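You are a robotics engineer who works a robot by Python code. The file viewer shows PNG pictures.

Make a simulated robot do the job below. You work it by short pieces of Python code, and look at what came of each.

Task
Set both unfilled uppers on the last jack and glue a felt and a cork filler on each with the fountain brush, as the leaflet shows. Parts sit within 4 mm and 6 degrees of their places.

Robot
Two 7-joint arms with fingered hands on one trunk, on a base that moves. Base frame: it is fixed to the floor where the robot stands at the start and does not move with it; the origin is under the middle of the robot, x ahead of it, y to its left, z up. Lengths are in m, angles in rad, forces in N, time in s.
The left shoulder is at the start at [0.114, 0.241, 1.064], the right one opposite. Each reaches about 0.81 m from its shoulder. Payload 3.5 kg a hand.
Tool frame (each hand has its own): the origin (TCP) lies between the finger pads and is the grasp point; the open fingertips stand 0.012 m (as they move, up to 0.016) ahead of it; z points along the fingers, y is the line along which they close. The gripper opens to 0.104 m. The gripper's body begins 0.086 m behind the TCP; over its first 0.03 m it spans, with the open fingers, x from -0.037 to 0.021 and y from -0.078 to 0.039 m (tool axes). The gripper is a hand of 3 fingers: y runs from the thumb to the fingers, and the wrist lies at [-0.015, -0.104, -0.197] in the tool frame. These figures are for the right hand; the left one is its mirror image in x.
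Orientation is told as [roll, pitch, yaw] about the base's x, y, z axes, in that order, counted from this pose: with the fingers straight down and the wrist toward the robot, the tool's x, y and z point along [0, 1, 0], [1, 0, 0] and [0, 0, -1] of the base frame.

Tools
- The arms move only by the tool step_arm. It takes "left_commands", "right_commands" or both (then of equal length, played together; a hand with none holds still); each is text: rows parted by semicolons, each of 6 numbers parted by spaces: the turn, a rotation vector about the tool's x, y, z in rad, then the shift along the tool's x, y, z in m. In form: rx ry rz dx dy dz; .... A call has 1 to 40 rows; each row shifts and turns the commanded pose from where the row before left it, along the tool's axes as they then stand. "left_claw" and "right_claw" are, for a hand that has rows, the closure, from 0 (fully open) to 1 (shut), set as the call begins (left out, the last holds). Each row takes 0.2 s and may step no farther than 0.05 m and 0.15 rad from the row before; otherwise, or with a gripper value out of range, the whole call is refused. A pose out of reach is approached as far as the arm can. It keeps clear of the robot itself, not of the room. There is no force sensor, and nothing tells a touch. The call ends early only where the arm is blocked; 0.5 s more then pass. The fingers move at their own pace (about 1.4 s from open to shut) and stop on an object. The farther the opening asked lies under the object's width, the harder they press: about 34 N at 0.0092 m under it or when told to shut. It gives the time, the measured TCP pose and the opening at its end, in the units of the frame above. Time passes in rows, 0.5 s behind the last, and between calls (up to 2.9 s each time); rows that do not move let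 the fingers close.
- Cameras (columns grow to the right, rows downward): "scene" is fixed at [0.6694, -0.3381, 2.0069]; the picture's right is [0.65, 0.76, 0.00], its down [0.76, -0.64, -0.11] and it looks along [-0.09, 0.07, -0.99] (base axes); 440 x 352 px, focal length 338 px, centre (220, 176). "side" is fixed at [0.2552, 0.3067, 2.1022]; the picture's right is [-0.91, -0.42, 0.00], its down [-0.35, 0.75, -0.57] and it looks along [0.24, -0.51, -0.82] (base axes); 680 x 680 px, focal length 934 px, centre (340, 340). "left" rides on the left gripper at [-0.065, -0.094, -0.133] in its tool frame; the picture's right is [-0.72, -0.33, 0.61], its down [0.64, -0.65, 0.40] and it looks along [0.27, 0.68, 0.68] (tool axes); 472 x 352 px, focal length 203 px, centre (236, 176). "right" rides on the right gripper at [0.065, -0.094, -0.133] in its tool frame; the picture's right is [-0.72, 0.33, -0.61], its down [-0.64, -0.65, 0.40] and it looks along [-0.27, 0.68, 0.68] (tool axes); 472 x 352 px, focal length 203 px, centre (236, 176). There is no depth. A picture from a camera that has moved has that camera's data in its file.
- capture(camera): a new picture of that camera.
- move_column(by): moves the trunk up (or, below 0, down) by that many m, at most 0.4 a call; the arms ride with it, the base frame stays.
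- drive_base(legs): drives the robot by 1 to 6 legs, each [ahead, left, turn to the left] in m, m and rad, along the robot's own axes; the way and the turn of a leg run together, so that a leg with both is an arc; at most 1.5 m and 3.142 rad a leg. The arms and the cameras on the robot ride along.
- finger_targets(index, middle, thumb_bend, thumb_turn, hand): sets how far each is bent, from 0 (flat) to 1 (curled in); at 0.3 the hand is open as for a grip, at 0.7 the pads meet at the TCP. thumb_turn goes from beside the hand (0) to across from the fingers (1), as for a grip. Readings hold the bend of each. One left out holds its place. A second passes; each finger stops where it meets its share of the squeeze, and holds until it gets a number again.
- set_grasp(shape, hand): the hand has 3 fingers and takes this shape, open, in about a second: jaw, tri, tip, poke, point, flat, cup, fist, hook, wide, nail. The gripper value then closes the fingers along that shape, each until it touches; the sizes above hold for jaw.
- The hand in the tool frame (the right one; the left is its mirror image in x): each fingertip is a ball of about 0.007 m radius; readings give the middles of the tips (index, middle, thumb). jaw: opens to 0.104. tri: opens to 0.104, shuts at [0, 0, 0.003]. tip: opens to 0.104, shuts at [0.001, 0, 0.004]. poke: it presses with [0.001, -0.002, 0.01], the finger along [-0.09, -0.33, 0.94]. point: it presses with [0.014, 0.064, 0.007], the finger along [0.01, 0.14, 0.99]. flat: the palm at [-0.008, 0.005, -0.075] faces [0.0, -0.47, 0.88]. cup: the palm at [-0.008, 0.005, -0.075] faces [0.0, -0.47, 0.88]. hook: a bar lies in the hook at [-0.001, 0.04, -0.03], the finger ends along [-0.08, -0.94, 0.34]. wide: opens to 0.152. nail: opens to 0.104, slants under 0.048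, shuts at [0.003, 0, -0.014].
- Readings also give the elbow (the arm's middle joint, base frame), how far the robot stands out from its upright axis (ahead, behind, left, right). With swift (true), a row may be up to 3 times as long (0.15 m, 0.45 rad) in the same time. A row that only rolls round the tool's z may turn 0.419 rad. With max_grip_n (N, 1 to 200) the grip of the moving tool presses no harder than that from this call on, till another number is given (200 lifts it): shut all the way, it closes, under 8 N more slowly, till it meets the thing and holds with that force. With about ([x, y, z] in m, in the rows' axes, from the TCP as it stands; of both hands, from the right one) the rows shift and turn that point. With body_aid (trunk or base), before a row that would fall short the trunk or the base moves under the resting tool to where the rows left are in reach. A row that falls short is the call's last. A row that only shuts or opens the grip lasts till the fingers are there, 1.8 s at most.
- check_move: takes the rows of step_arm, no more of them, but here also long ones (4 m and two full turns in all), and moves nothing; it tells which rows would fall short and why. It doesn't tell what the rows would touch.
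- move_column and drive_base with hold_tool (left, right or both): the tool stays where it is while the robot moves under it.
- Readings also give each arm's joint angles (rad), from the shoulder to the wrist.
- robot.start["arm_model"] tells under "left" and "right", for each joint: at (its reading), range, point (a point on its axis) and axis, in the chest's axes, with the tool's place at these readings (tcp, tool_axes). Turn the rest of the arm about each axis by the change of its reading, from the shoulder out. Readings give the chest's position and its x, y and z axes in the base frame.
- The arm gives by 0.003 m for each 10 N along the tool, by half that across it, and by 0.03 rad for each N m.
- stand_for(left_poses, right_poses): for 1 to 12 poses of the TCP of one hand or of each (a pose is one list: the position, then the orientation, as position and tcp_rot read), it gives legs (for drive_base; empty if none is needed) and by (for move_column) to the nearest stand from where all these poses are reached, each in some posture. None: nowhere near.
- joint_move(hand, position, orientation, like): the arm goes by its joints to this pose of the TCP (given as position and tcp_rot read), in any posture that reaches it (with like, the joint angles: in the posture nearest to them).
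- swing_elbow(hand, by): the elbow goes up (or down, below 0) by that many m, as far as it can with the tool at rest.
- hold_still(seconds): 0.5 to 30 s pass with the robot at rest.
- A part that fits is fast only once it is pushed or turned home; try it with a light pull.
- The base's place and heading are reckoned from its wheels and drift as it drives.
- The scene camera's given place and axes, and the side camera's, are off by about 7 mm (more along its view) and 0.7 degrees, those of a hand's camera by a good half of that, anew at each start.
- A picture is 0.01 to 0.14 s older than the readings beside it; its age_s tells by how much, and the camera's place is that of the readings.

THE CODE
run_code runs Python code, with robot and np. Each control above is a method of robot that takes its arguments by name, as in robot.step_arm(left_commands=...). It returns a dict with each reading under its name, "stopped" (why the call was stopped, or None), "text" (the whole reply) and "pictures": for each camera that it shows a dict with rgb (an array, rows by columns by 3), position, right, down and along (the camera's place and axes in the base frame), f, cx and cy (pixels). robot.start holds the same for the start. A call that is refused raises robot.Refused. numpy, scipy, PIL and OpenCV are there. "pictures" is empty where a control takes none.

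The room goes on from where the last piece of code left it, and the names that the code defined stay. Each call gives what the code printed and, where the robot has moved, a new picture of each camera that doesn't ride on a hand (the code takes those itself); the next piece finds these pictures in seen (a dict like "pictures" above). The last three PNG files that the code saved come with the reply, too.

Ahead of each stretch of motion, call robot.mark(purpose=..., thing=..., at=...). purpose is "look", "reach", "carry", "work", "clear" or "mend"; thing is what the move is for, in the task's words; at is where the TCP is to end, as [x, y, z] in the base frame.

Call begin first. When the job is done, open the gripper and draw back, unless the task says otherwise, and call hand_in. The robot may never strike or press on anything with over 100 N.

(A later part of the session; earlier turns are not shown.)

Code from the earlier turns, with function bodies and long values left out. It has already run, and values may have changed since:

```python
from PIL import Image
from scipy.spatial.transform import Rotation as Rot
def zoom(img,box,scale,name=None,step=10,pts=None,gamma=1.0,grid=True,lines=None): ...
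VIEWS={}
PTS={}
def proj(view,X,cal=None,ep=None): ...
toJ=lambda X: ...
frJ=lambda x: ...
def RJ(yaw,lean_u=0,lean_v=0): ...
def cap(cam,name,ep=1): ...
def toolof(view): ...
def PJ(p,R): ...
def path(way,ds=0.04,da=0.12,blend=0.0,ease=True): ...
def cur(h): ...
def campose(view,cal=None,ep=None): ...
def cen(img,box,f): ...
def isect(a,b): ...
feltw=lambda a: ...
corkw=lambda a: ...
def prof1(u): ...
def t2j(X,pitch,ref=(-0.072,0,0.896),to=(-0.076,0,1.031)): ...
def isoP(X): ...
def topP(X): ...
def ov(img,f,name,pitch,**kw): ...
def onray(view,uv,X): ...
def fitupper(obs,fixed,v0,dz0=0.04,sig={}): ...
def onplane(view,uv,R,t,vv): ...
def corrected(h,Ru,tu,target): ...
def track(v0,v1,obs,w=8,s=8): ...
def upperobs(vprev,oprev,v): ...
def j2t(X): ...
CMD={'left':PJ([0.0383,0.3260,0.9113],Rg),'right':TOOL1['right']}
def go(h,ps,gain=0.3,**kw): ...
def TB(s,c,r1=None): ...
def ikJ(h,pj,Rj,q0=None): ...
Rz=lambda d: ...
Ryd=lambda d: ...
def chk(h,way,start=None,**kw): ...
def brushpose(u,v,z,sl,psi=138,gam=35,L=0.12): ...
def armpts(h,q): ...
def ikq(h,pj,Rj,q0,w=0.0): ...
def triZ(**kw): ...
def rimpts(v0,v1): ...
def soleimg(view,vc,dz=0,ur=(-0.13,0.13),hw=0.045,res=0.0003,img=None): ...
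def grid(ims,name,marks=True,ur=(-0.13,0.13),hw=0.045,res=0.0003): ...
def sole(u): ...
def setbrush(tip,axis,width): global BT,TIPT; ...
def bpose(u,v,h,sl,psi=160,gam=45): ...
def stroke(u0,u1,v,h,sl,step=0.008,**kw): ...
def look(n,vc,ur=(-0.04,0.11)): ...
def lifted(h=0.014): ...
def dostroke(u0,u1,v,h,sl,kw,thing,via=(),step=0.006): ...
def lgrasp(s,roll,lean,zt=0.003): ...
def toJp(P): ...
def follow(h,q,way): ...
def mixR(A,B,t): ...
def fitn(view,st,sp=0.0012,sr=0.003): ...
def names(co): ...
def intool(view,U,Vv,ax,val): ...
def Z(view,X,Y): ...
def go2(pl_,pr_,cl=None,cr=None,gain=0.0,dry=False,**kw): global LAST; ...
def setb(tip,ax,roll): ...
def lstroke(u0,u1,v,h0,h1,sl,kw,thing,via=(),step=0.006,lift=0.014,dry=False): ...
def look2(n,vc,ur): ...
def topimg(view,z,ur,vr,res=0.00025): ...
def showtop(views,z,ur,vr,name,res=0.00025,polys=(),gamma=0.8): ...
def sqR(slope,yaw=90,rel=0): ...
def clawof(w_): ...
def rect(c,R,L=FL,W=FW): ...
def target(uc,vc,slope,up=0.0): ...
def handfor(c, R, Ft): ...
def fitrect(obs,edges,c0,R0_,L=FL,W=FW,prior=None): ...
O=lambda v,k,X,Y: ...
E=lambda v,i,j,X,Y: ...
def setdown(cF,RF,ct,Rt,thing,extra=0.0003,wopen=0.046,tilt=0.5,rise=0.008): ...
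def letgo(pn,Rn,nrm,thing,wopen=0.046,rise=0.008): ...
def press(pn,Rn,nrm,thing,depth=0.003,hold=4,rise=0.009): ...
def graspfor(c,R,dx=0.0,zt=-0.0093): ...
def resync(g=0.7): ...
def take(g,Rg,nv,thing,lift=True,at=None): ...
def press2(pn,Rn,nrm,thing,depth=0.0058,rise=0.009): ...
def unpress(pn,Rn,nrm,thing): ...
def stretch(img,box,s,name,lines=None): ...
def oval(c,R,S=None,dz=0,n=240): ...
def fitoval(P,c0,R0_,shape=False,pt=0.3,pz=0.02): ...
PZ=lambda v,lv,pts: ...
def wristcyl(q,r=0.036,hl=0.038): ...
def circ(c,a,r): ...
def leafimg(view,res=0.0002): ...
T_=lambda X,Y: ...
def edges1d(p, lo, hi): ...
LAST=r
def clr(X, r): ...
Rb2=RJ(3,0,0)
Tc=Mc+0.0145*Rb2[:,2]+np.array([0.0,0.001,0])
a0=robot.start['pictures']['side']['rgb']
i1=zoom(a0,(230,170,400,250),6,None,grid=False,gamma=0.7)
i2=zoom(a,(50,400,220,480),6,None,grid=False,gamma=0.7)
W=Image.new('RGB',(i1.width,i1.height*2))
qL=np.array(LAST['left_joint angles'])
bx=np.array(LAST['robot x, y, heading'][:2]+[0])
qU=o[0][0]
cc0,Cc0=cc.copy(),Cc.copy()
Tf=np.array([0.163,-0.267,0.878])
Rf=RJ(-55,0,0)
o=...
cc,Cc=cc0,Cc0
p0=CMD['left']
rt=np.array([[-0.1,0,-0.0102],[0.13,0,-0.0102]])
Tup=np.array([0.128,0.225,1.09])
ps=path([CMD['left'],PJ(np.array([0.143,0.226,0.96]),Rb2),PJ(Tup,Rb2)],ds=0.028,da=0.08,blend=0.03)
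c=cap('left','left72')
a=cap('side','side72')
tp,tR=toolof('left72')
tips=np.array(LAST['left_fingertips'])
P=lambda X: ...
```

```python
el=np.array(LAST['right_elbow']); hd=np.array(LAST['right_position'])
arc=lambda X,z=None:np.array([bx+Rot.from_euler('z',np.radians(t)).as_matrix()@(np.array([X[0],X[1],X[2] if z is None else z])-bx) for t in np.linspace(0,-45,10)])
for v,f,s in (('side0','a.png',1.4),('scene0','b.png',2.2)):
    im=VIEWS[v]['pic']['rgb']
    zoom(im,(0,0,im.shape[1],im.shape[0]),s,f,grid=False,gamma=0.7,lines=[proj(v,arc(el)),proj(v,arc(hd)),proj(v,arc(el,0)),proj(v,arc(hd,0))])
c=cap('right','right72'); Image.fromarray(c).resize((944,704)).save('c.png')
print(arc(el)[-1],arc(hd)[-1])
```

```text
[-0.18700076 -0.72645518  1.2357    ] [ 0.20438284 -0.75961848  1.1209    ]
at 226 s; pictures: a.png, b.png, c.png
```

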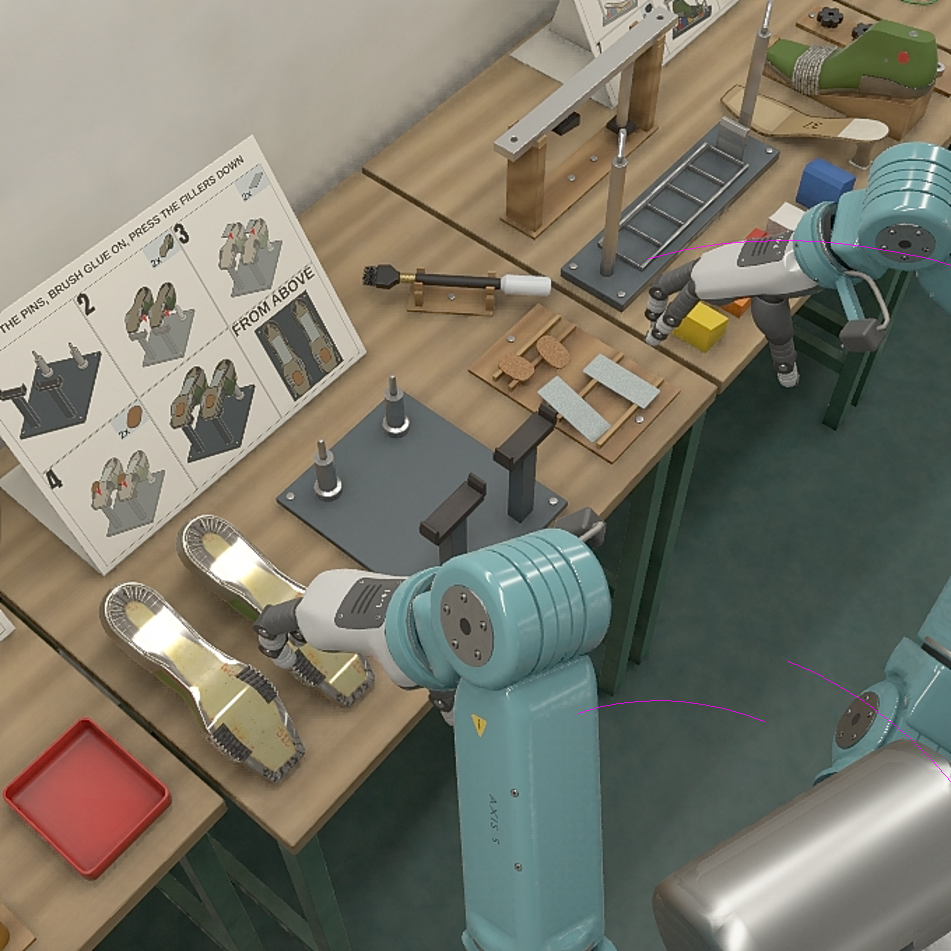

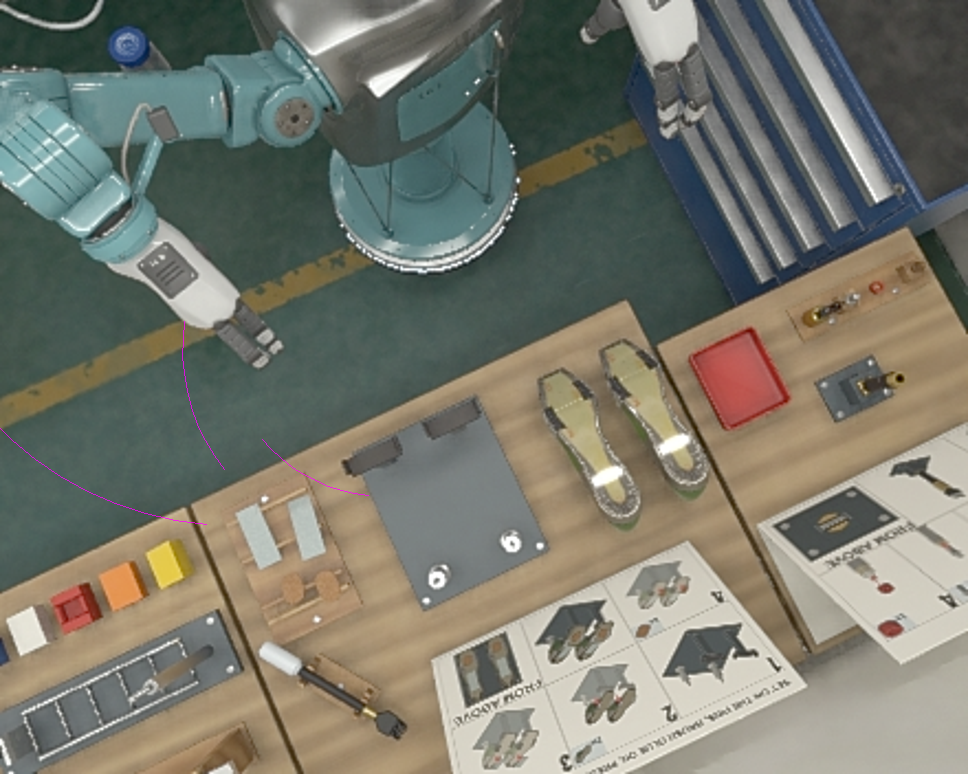

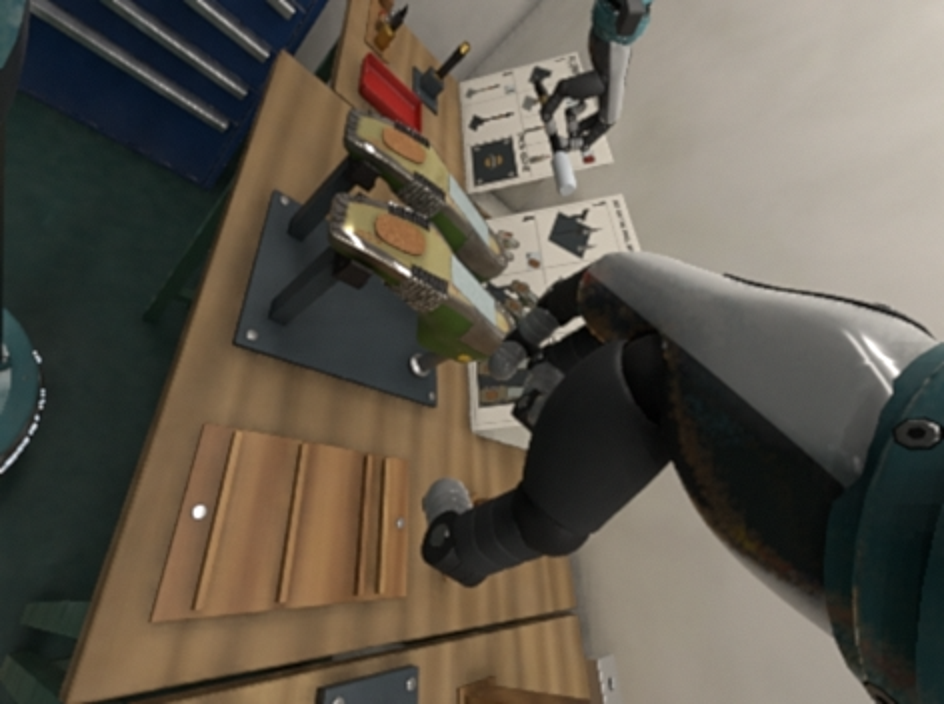

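```python
r=robot.drive_base(legs=[[0,0,float(np.radians(-43))]]); LAST=r
print(r['stopped'],r['time'],r['robot x, y, heading'],toJp(cur('left'))[0],r['left_opening'],toJ(np.array(r['left_elbow'])))
cc=np.array(LAST['chest position']); Cc=np.array(LAST['chest axes']).T
CMD['left']=cur('left'); CMD['right']=cur('right')
c=cap('left','left73'); a=cap('side','side73'); b=cap('scene','scene73')
tp,tR=toolof('left73'); tips=np.array(LAST['left_fingertips']); P=lambda X:proj('left73',X)-0.5
zoom(c,(0,0,472,352),2.5,'c.png',gamma=0.7,step=40,pts=list(P(tp+tips@tR.T))+list(P(np.array(list(PTS.values())))),lines=[P(tp+rt@tR.T)])
print(list(PTS.keys()))
```

```text
None 228.8 [0.2052, -0.3372, -1.011] [ 0.14605214 -0.25328513  1.0908    ] 0.0075 [0.0471987  0.09927432 1.2406    ]
['cFL', 'cFR', 'cNL', 'cNR', 'fA1', 'fA2', 'fA3', 'fA4', 'fB1', 'fB2', 'fB3', 'fB4', 'pinL', 'pinR', 'sFL', 'sFR', 'sNL', 'sNR', 'shL', 'shR', 'tFL', 'tNL', 'tab', 'tsF', 'tsN', 'u1h', 'u1pLh', 'u1pLt', 'u1pRh', 'u1pRt', 'u1tL', 'u1tR', 'u2h', 'u2pLh', 'u2pLt', 'u2pRh', 'u2pRt', 'u2tL', 'u2tR', 'LBL', 'LBR', 'LTL', 'LTR', 'bs', 'kLi', 'kLm', 'kRi', 'kRm', 'bA', 'bH', 'fr', 'jLh', 'jLpLh', 'jLpLt', 'jLpRh', 'jLpRt', 'jLtL', 'jLtR', 'jRh', 'jRpLh', 'jRpLt', 'jRpRh', 'jRpRt', 'jRtL', 'jRtR', 'railN', 'railNL']
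at 229 s; pictures: scene, side, c.png
```

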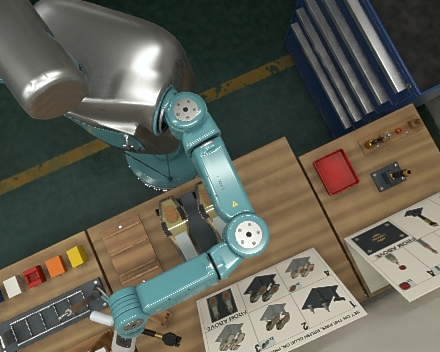

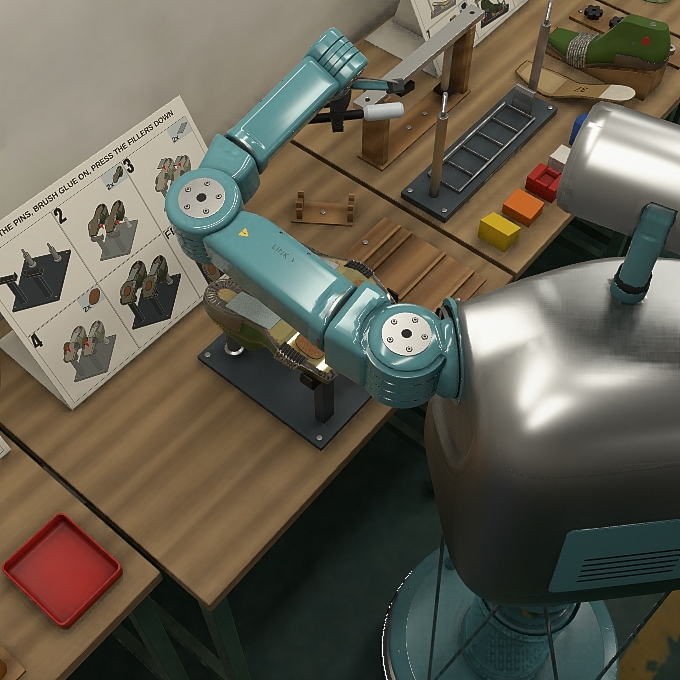

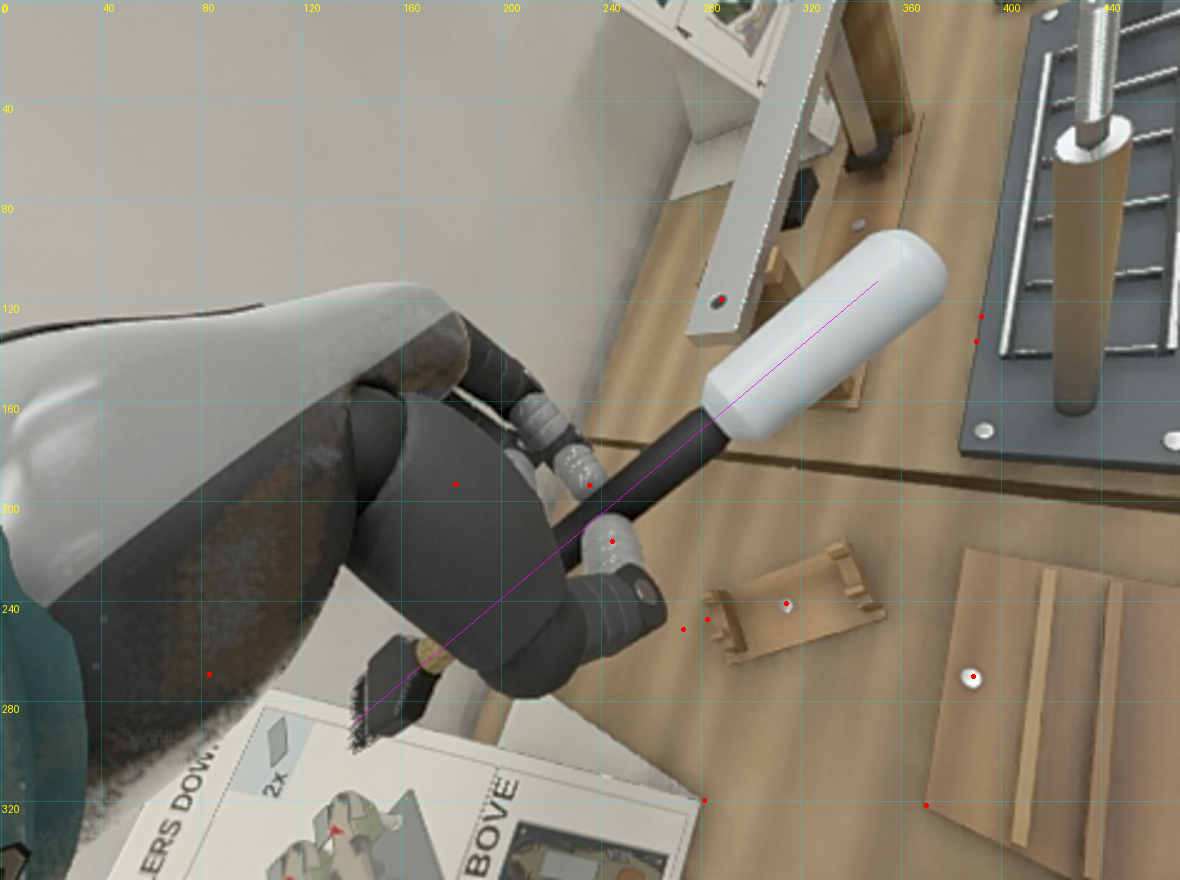

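```python
sh=intool('left73',286,169,1,-0.0018); print('shoulder in tool',sh.round(4))
Rf=RJ(-55,0,0); BBj=np.array([0.1253,-0.2934,0.888]); ax35=np.array([np.cos(np.radians(35)),np.sin(np.radians(35)),0])
Tf=BBj-0.001*ax35-Rf@np.array([sh[0],-0.0018,-0.0102]); print(Tf)
Hf=Tf+[0,0,0.036]
chk('left',[CMD['left'],PJ(Hf,Rf),PJ(Tf,Rf)])
ps=path([CMD['left'],PJ(Tf+[0,0,0.10],Rf),PJ(Hf,Rf)],ds=0.028,da=0.07,blend=0.03)
r=go('left',ps,gain=0.0)
c=cap('left','left74'); a=cap('side','side74'); b=cap('scene','scene74')
tp,tR=toolof('left74'); tips=np.array(LAST['left_fingertips']); P=lambda X:proj('left74',X)-0.5
orig=np.array([frJ(BBj),frJ(np.array([0.2131,-0.232,0.888]))])
zoom(c,(130,60,410,330),4,'c.png',gamma=0.7,step=20,pts=list(P(tp+tips@tR.T))+[P(PTS['bs'])],lines=[P(tp+rt@tR.T),P(orig)])
zoom(a,(220,120,420,280),5,'a.png',step=20,gamma=0.8,lines=[proj('side74',orig)-0.5,proj('side74',orig+[0,0,0.036])-0.5])
```

```text
shoulder in tool [-0.0458 -0.0018 -0.011 ]
[ 0.1630217  -0.26918438  0.8778    ]
3 every row is in reach
left fingertips at the last pose, as now bent (base frame): [[0.753, -0.732, 0.891], [0.759, -0.717, 0.937], [0.745, -0.71, 0.893]]
stopped None t 230.7
left J [ 0.164  -0.2682  0.9145] rpyJ [  0.2   0.1 -55. ] open 0.0077 q [1.431, 0.822, -1.529, 1.47, 1.047, -0.848, 0.618] elbow [0.048 0.095 1.161]
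[0.2051, -0.3372, -1.011] [0.2277, -0.3733, 1.22]
err J mm [1.  1.  0.7] deg [ 0.15 -0.11  0.05]
at 231 s; pictures: scene, side, c.png, a.png
```

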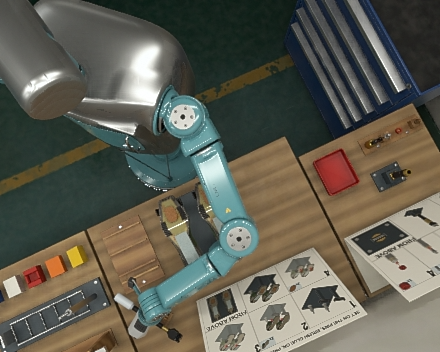

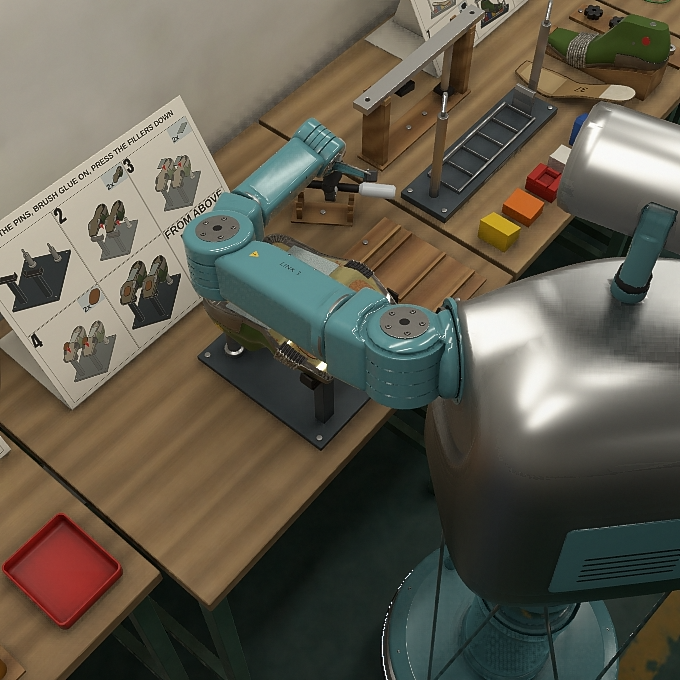

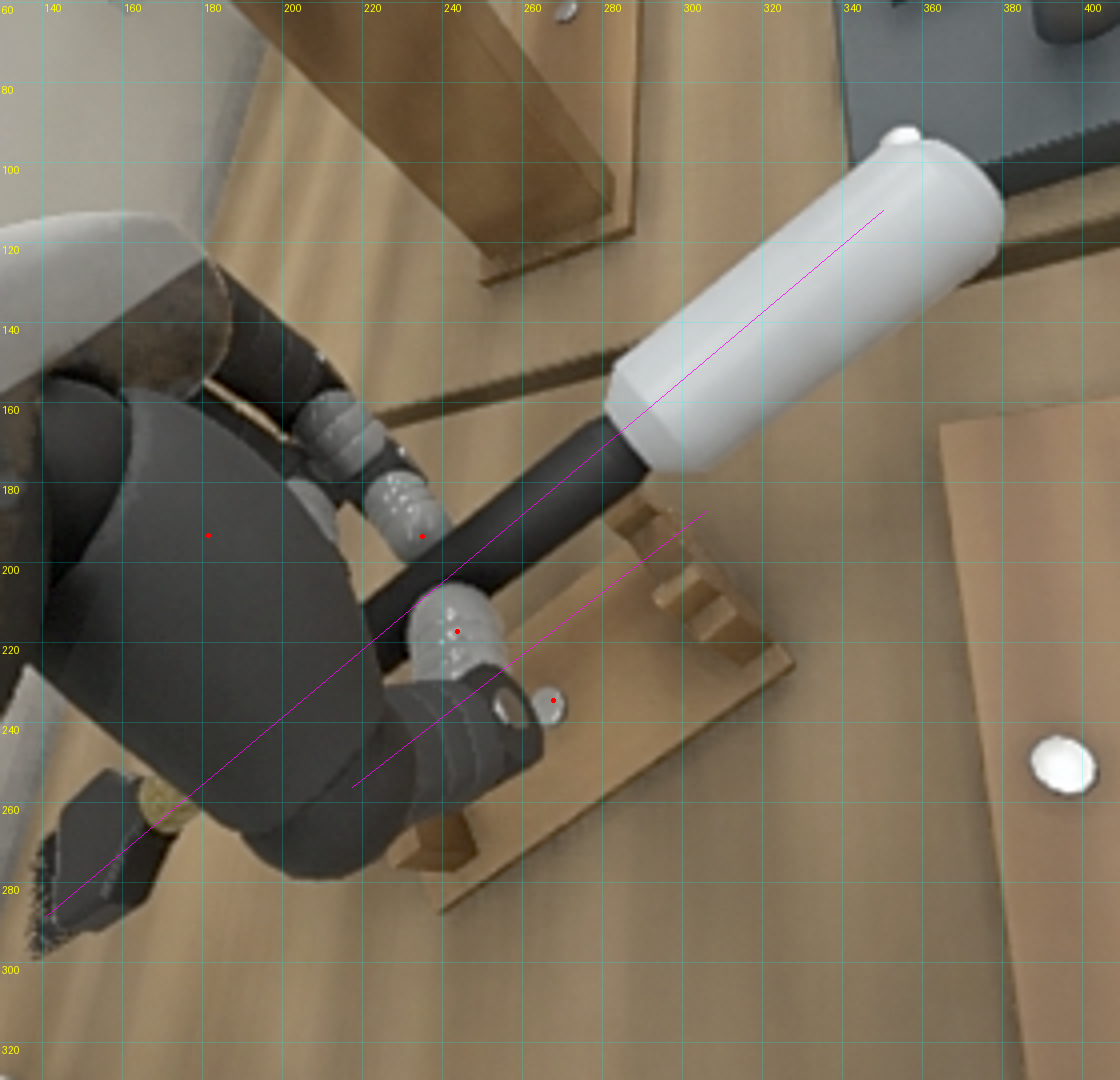

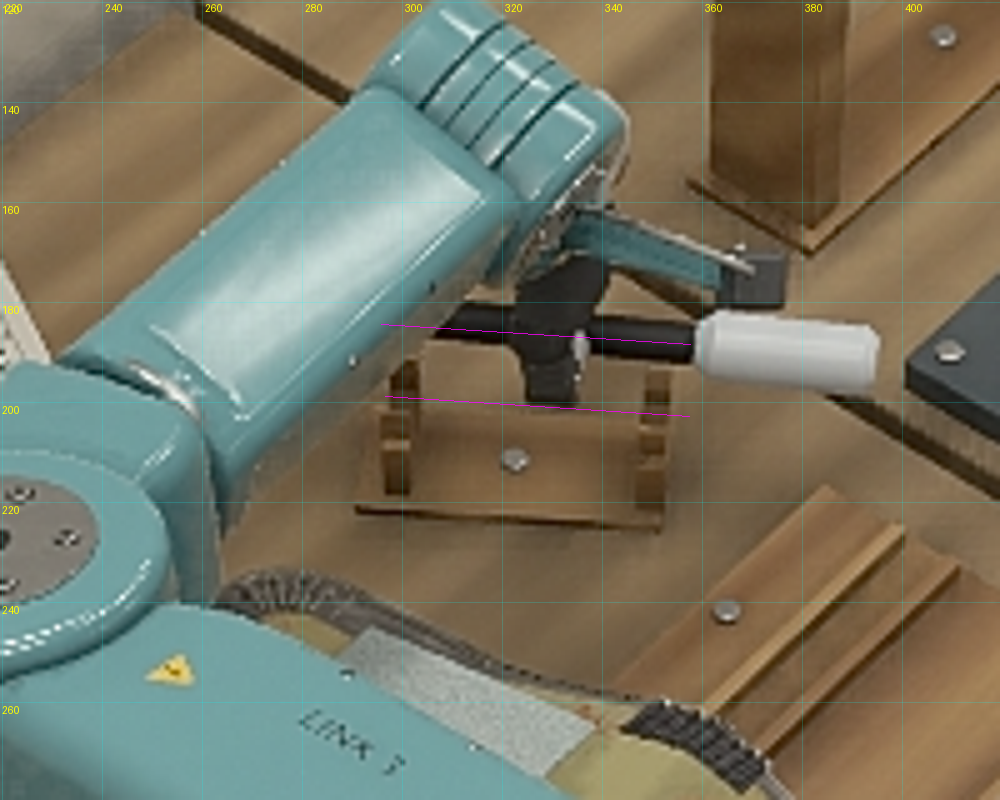

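```python
Tf2=Tf-0.0013*Rf[:,1]+0.001*ax35+np.array([0,0,-0.0005])
ps=path([CMD['left'],PJ(Tf2+[0,0,0.018],Rf),PJ(Tf2,Rf)],ds=0.009,da=0.07,blend=0.004)
r=go('left',ps,gain=0.0)
print(LAST['left_opening'],Tf2)
c=cap('left','left75'); a=cap('side','side75'); b=cap('scene','scene75')
tp,tR=toolof('left75'); tips=np.array(LAST['left_fingertips']); P=lambda X:proj('left75',X)-0.5
zoom(c,(130,60,410,330),4,'c.png',gamma=0.7,step=20,lines=[P(tp+rt@tR.T),P(orig)])
i1=zoom(a0,(230,170,410,250),6,None,step=20,gamma=0.7); i2=zoom(a,(230,170,410,250),6,None,step=20,gamma=0.7)
W=Image.new('RGB',(i1.width,i1.height*2)); W.paste(i1,(0,0)); W.paste(i2,(0,i1.height)); W.save('a.png')
```

```text
stopped None t 232.3
left J [ 0.1625 -0.2673  0.8776] rpyJ [  0.1  -0.1 -54.9] open 0.0077 q [1.361, 0.796, -1.534, 1.419, 0.995, -0.78, 0.634] elbow [0.043 0.089 1.144]
[0.2051, -0.3372, -1.011] [0.2276, -0.3732, 1.22]
err J mm [-0.6  0.3  0.3] deg [-0.01 -0.08  0.1 ]
0.0077 [ 0.1630952 -0.2675459  0.8773   ]
at 232 s; pictures: scene, side, c.png, a.png
```

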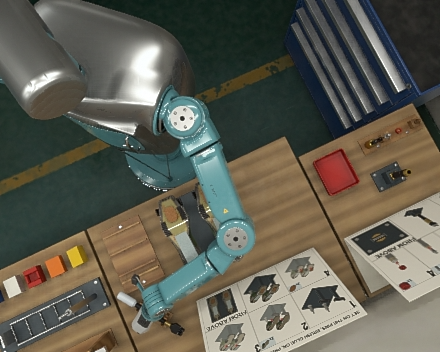

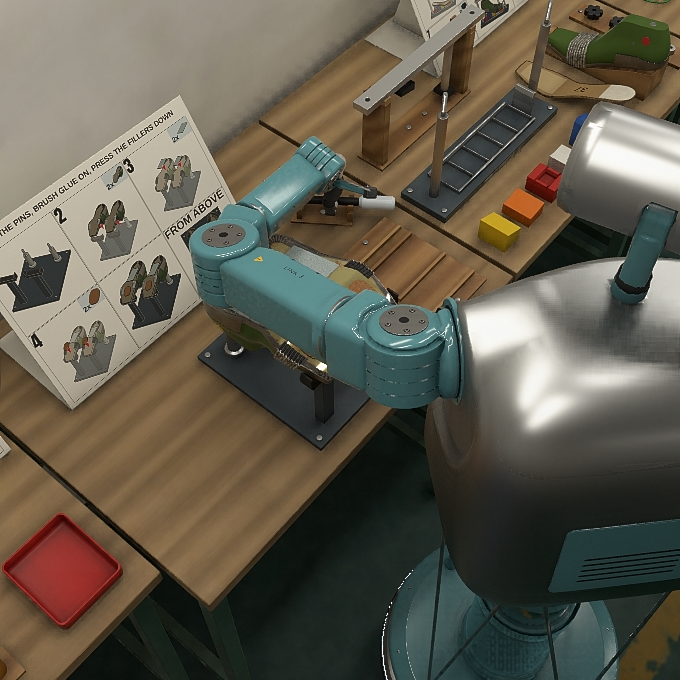

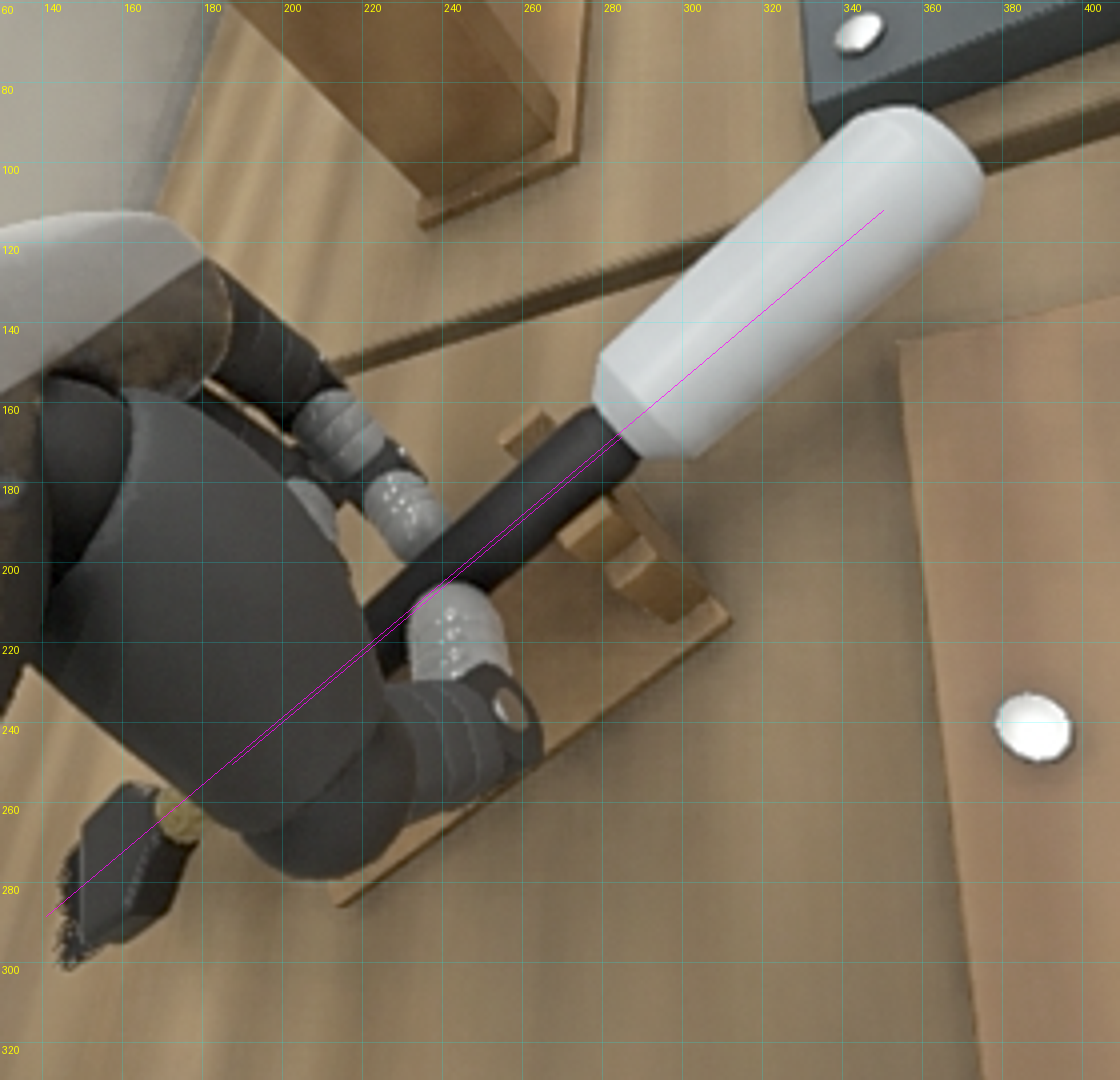

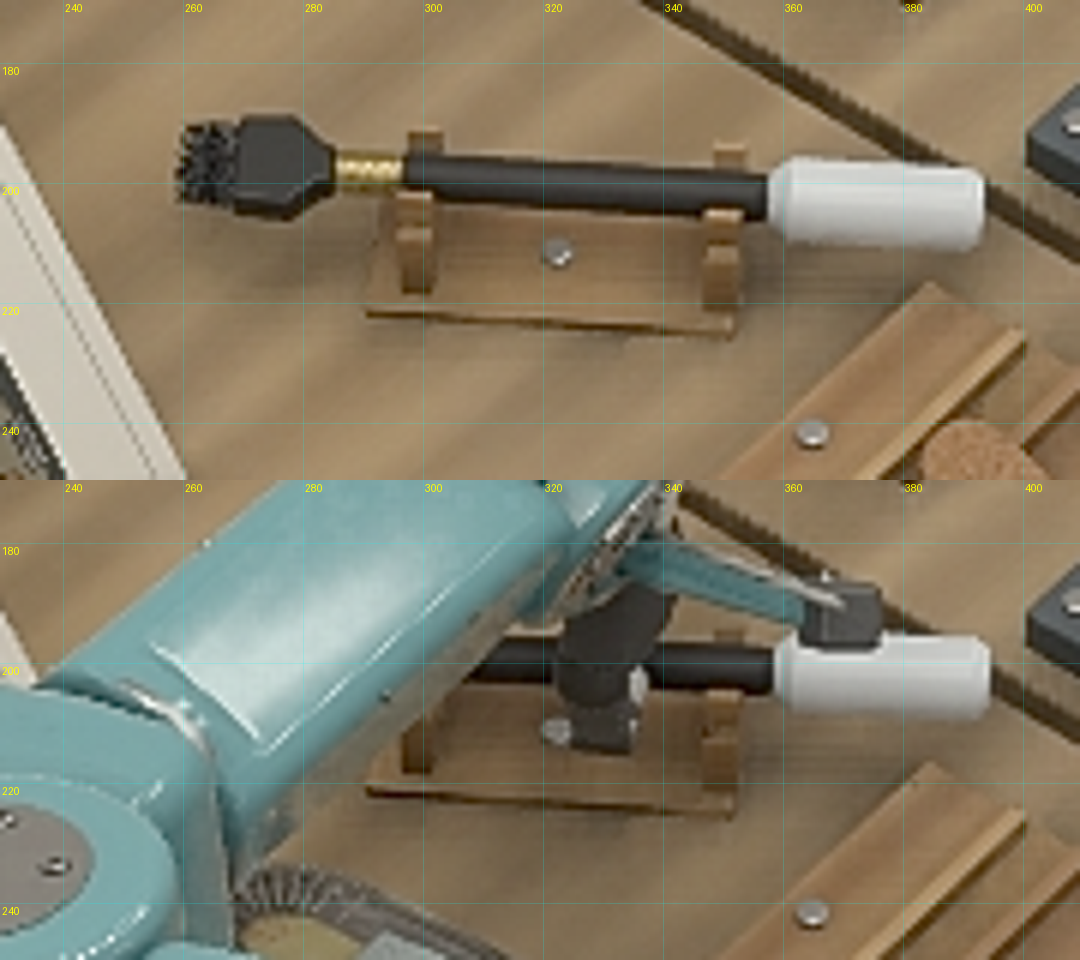

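```python
Tw=np.array([0.11,-0.235,1.11]); Rw=RJ(-45,8,0)
robot.mark(purpose='clear',thing='fountain brush: let go in its cradle and draw back',at=list(frJ(Tw)))
p0=CMD['left']
ps=[p0,p0,p0]+path([p0,PJ(Tf2+[0,0,0.07],Rf),PJ(Tw,Rw)],ds=0.03,da=0.08,blend=0.03)
r=go('left',ps,gain=0.0,claw=clawof(0.04))
c=cap('left','left76'); a=cap('side','side76'); b=cap('scene','scene76')
zoom(c,(200,150,472,352),4,'c.png',gamma=0.7,step=20)
i1=zoom(a0,(230,170,410,250),6,None,step=20,gamma=0.7); i2=zoom(a,(230,170,410,250),6,None,step=20,gamma=0.7)
W=Image.new('RGB',(i1.width,i1.height*2)); W.paste(i1,(0,0)); W.paste(i2,(0,i1.height)); W.save('a.png')
```

```text
stopped None t 236.4
left J [ 0.1088 -0.2346  1.1103] rpyJ [  5.6  -5.6 -45.4] open 0.0414 q [1.777, 0.941, -1.429, 1.941, 1.04, -1.395, 0.949] elbow [0.048 0.125 1.244]
[0.2051, -0.3372, -1.011] [0.227, -0.3729, 1.2232]
err J mm [-1.2  0.4  0.3] deg [ 0.02  0.11 -0.17]
at 236 s; pictures: scene, side, c.png, a.png
```

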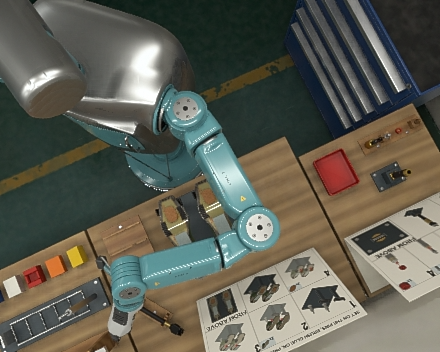

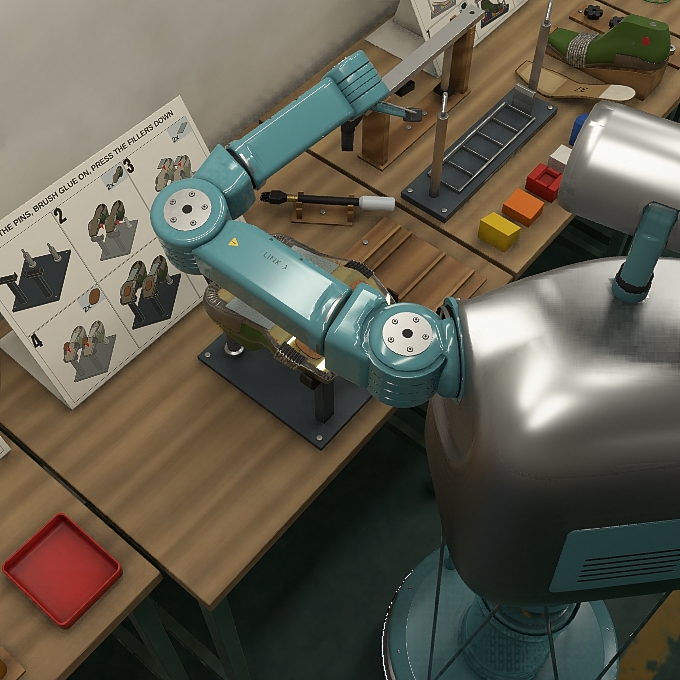

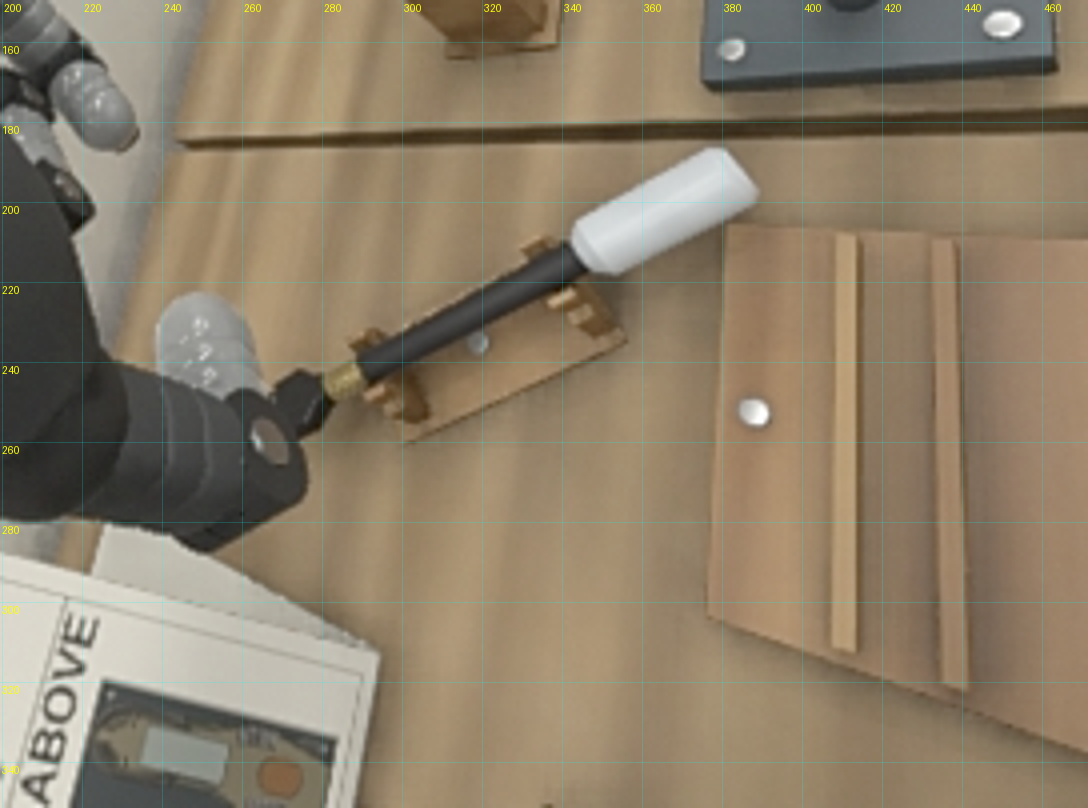

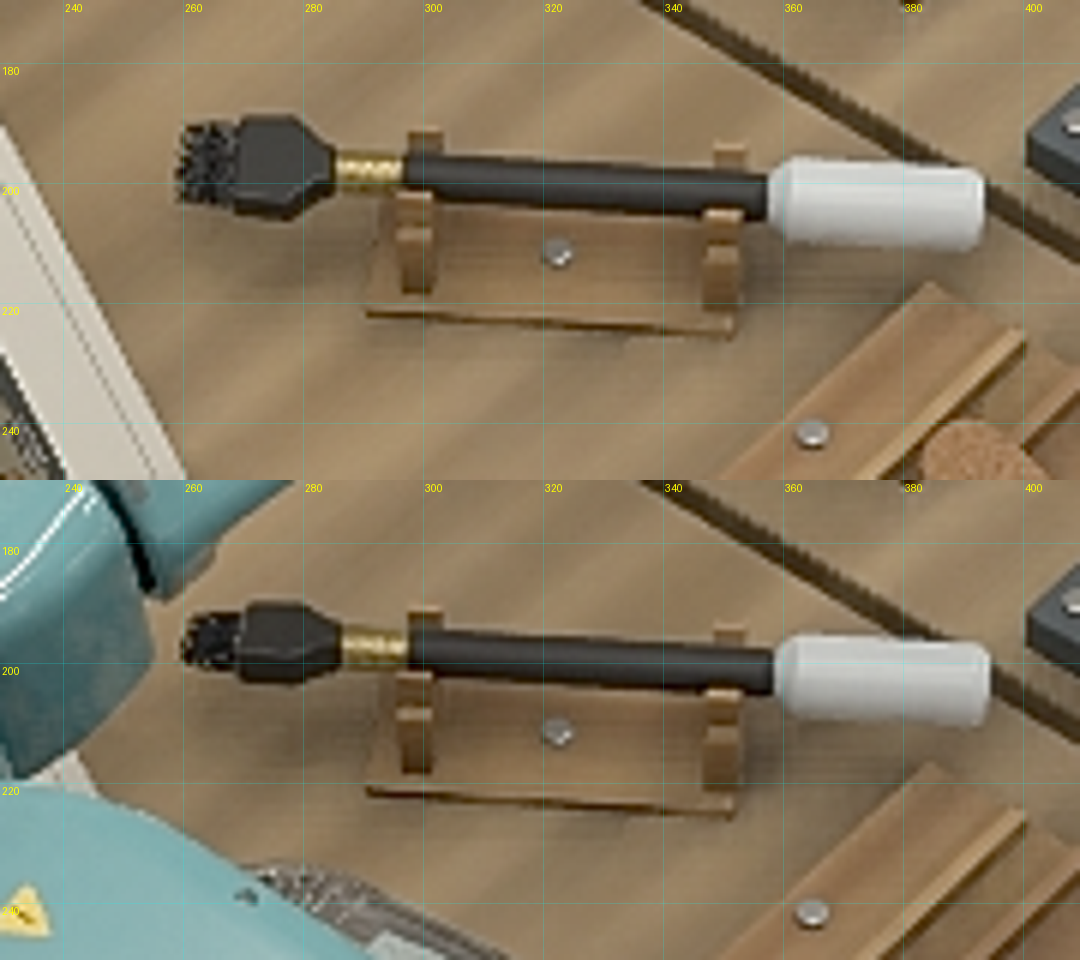

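```python
a2=cap('side','side76b'); b2=cap('scene','scene76b'); c2=cap('left','left76b')
b0=VIEWS['scene0']['pic']['rgb']
i1=zoom(a0,(252,182,300,212),20,None,step=5,gamma=0.45); i2=zoom(a2,(252,182,300,212),20,None,step=5,gamma=0.45)
W=Image.new('RGB',(i1.width,i1.height*2)); W.paste(i1,(0,0)); W.paste(i2,(0,i1.height)); W.save('a.png')
i1=zoom(b0,(160,314,190,342),20,None,step=5,gamma=0.45); i2=zoom(b2,(160,314,190,342),20,None,step=5,gamma=0.45)
W=Image.new('RGB',(i1.width*2,i1.height)); W.paste(i1,(0,0)); W.paste(i2,(i1.width,0)); W.save('b.png')
zoom(c2,(255,225,315,270),18,'c.png',step=5,gamma=0.45)
for v in ('side0','scene0','left76b'):
    p=campose(v)[0]; d=toJ(p)-np.array([0.25,-0.207,0.888]); lat=d@np.array([-np.sin(np.radians(35)),np.cos(np.radians(35)),0])
    print(v,d.round(3),'elev in cross-section',np.degrees(np.arctan2(d[2],lat)).round(1),np.linalg.norm(d).round(3))
```

```text
side0 [-0.823  0.798  1.213] elev in cross-section 47.1 1.669
scene0 [-0.264  0.284  1.103] elev in cross-section 70.8 1.169
left76b [-0.262 -0.003  0.335] elev in cross-section 66.2 0.425
at 236 s; pictures: a.png, b.png, c.png
```

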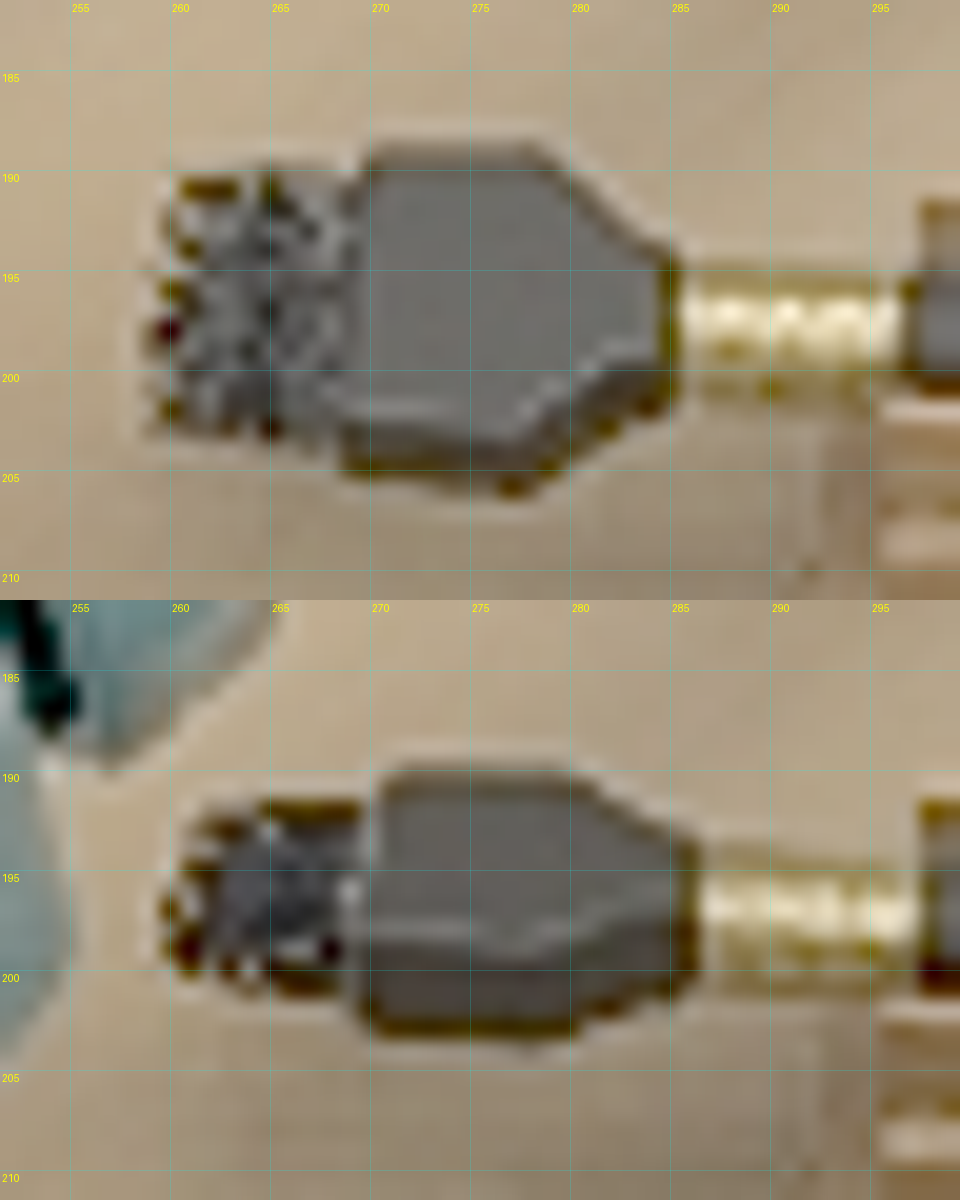

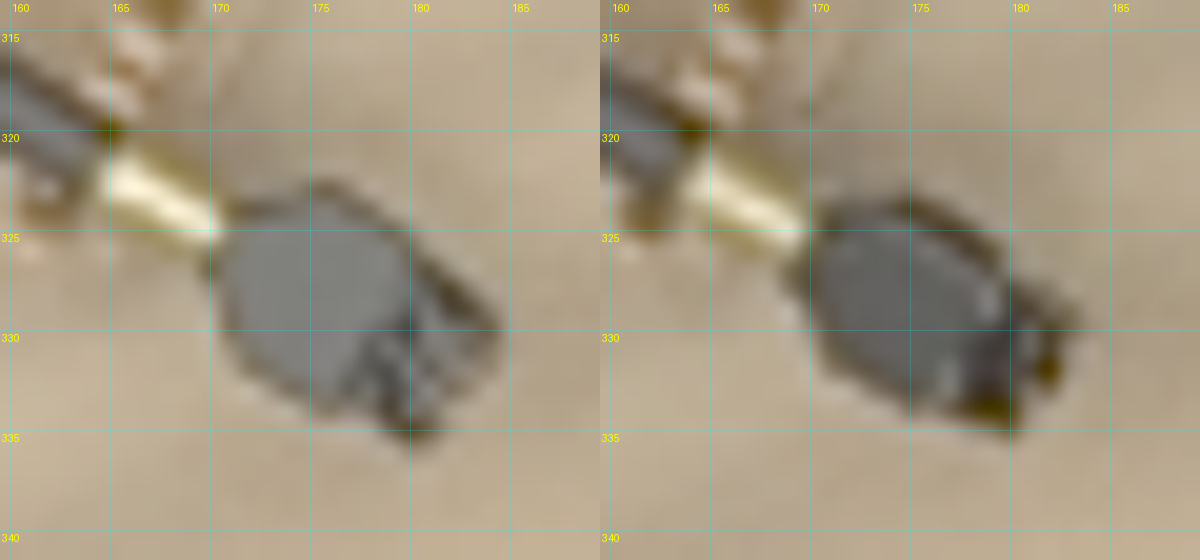

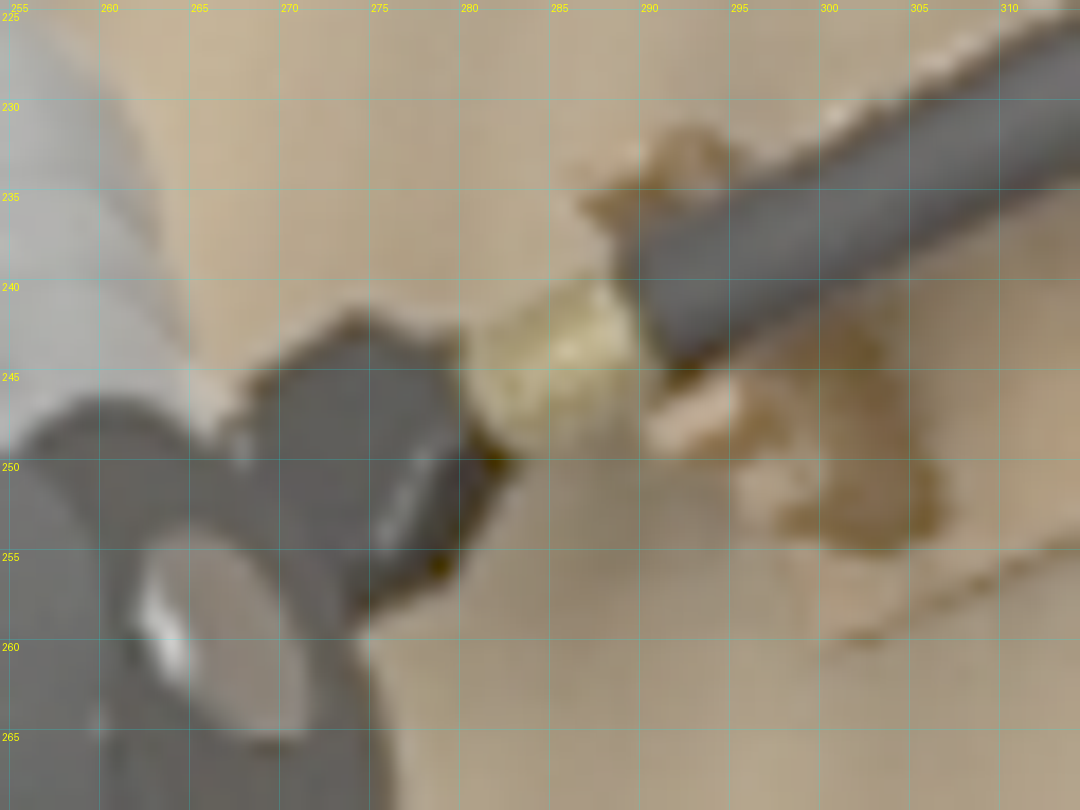

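```python
Z_=Rot.from_euler('z',np.radians(43)).as_matrix()
robot.mark(purpose='clear',thing='hands clear of the last jack',at=list(bx+Z_@(cur('left')[0]-bx)))
r=robot.drive_base(legs=[[0,0,float(np.radians(43))]]); LAST=r
print(r['stopped'],r['time'],r['robot x, y, heading'],toJp(cur('left'))[0],toJp(cur('right'))[0])
cc=np.array(LAST['chest position']); Cc=np.array(LAST['chest axes']).T
CMD['left']=cur('left'); CMD['right']=cur('right')
a=cap('side','side77'); b=cap('scene','scene77'); c=cap('left','left77'); d=cap('right','right77')
A=VIEWS['side65']['pic']['rgb'].astype(float)
df=np.abs(A-a.astype(float)).mean(2)
i1=zoom(a,(180,180,440,420),4,None,grid=False); i2=Image.fromarray(np.clip(df*5,0,255).astype(np.uint8)).crop((180,180,440,420)).resize(i1.size).convert('RGB')
i1.save('a.png'); i2.save('b.png')
```

```text
None 238.6 [0.2061, -0.3393, -0.268] [0.09161573 0.20764519 1.1085    ] [-0.10468638 -0.25417742  1.1213    ]
at 239 s; pictures: scene, side, a.png, b.png
```

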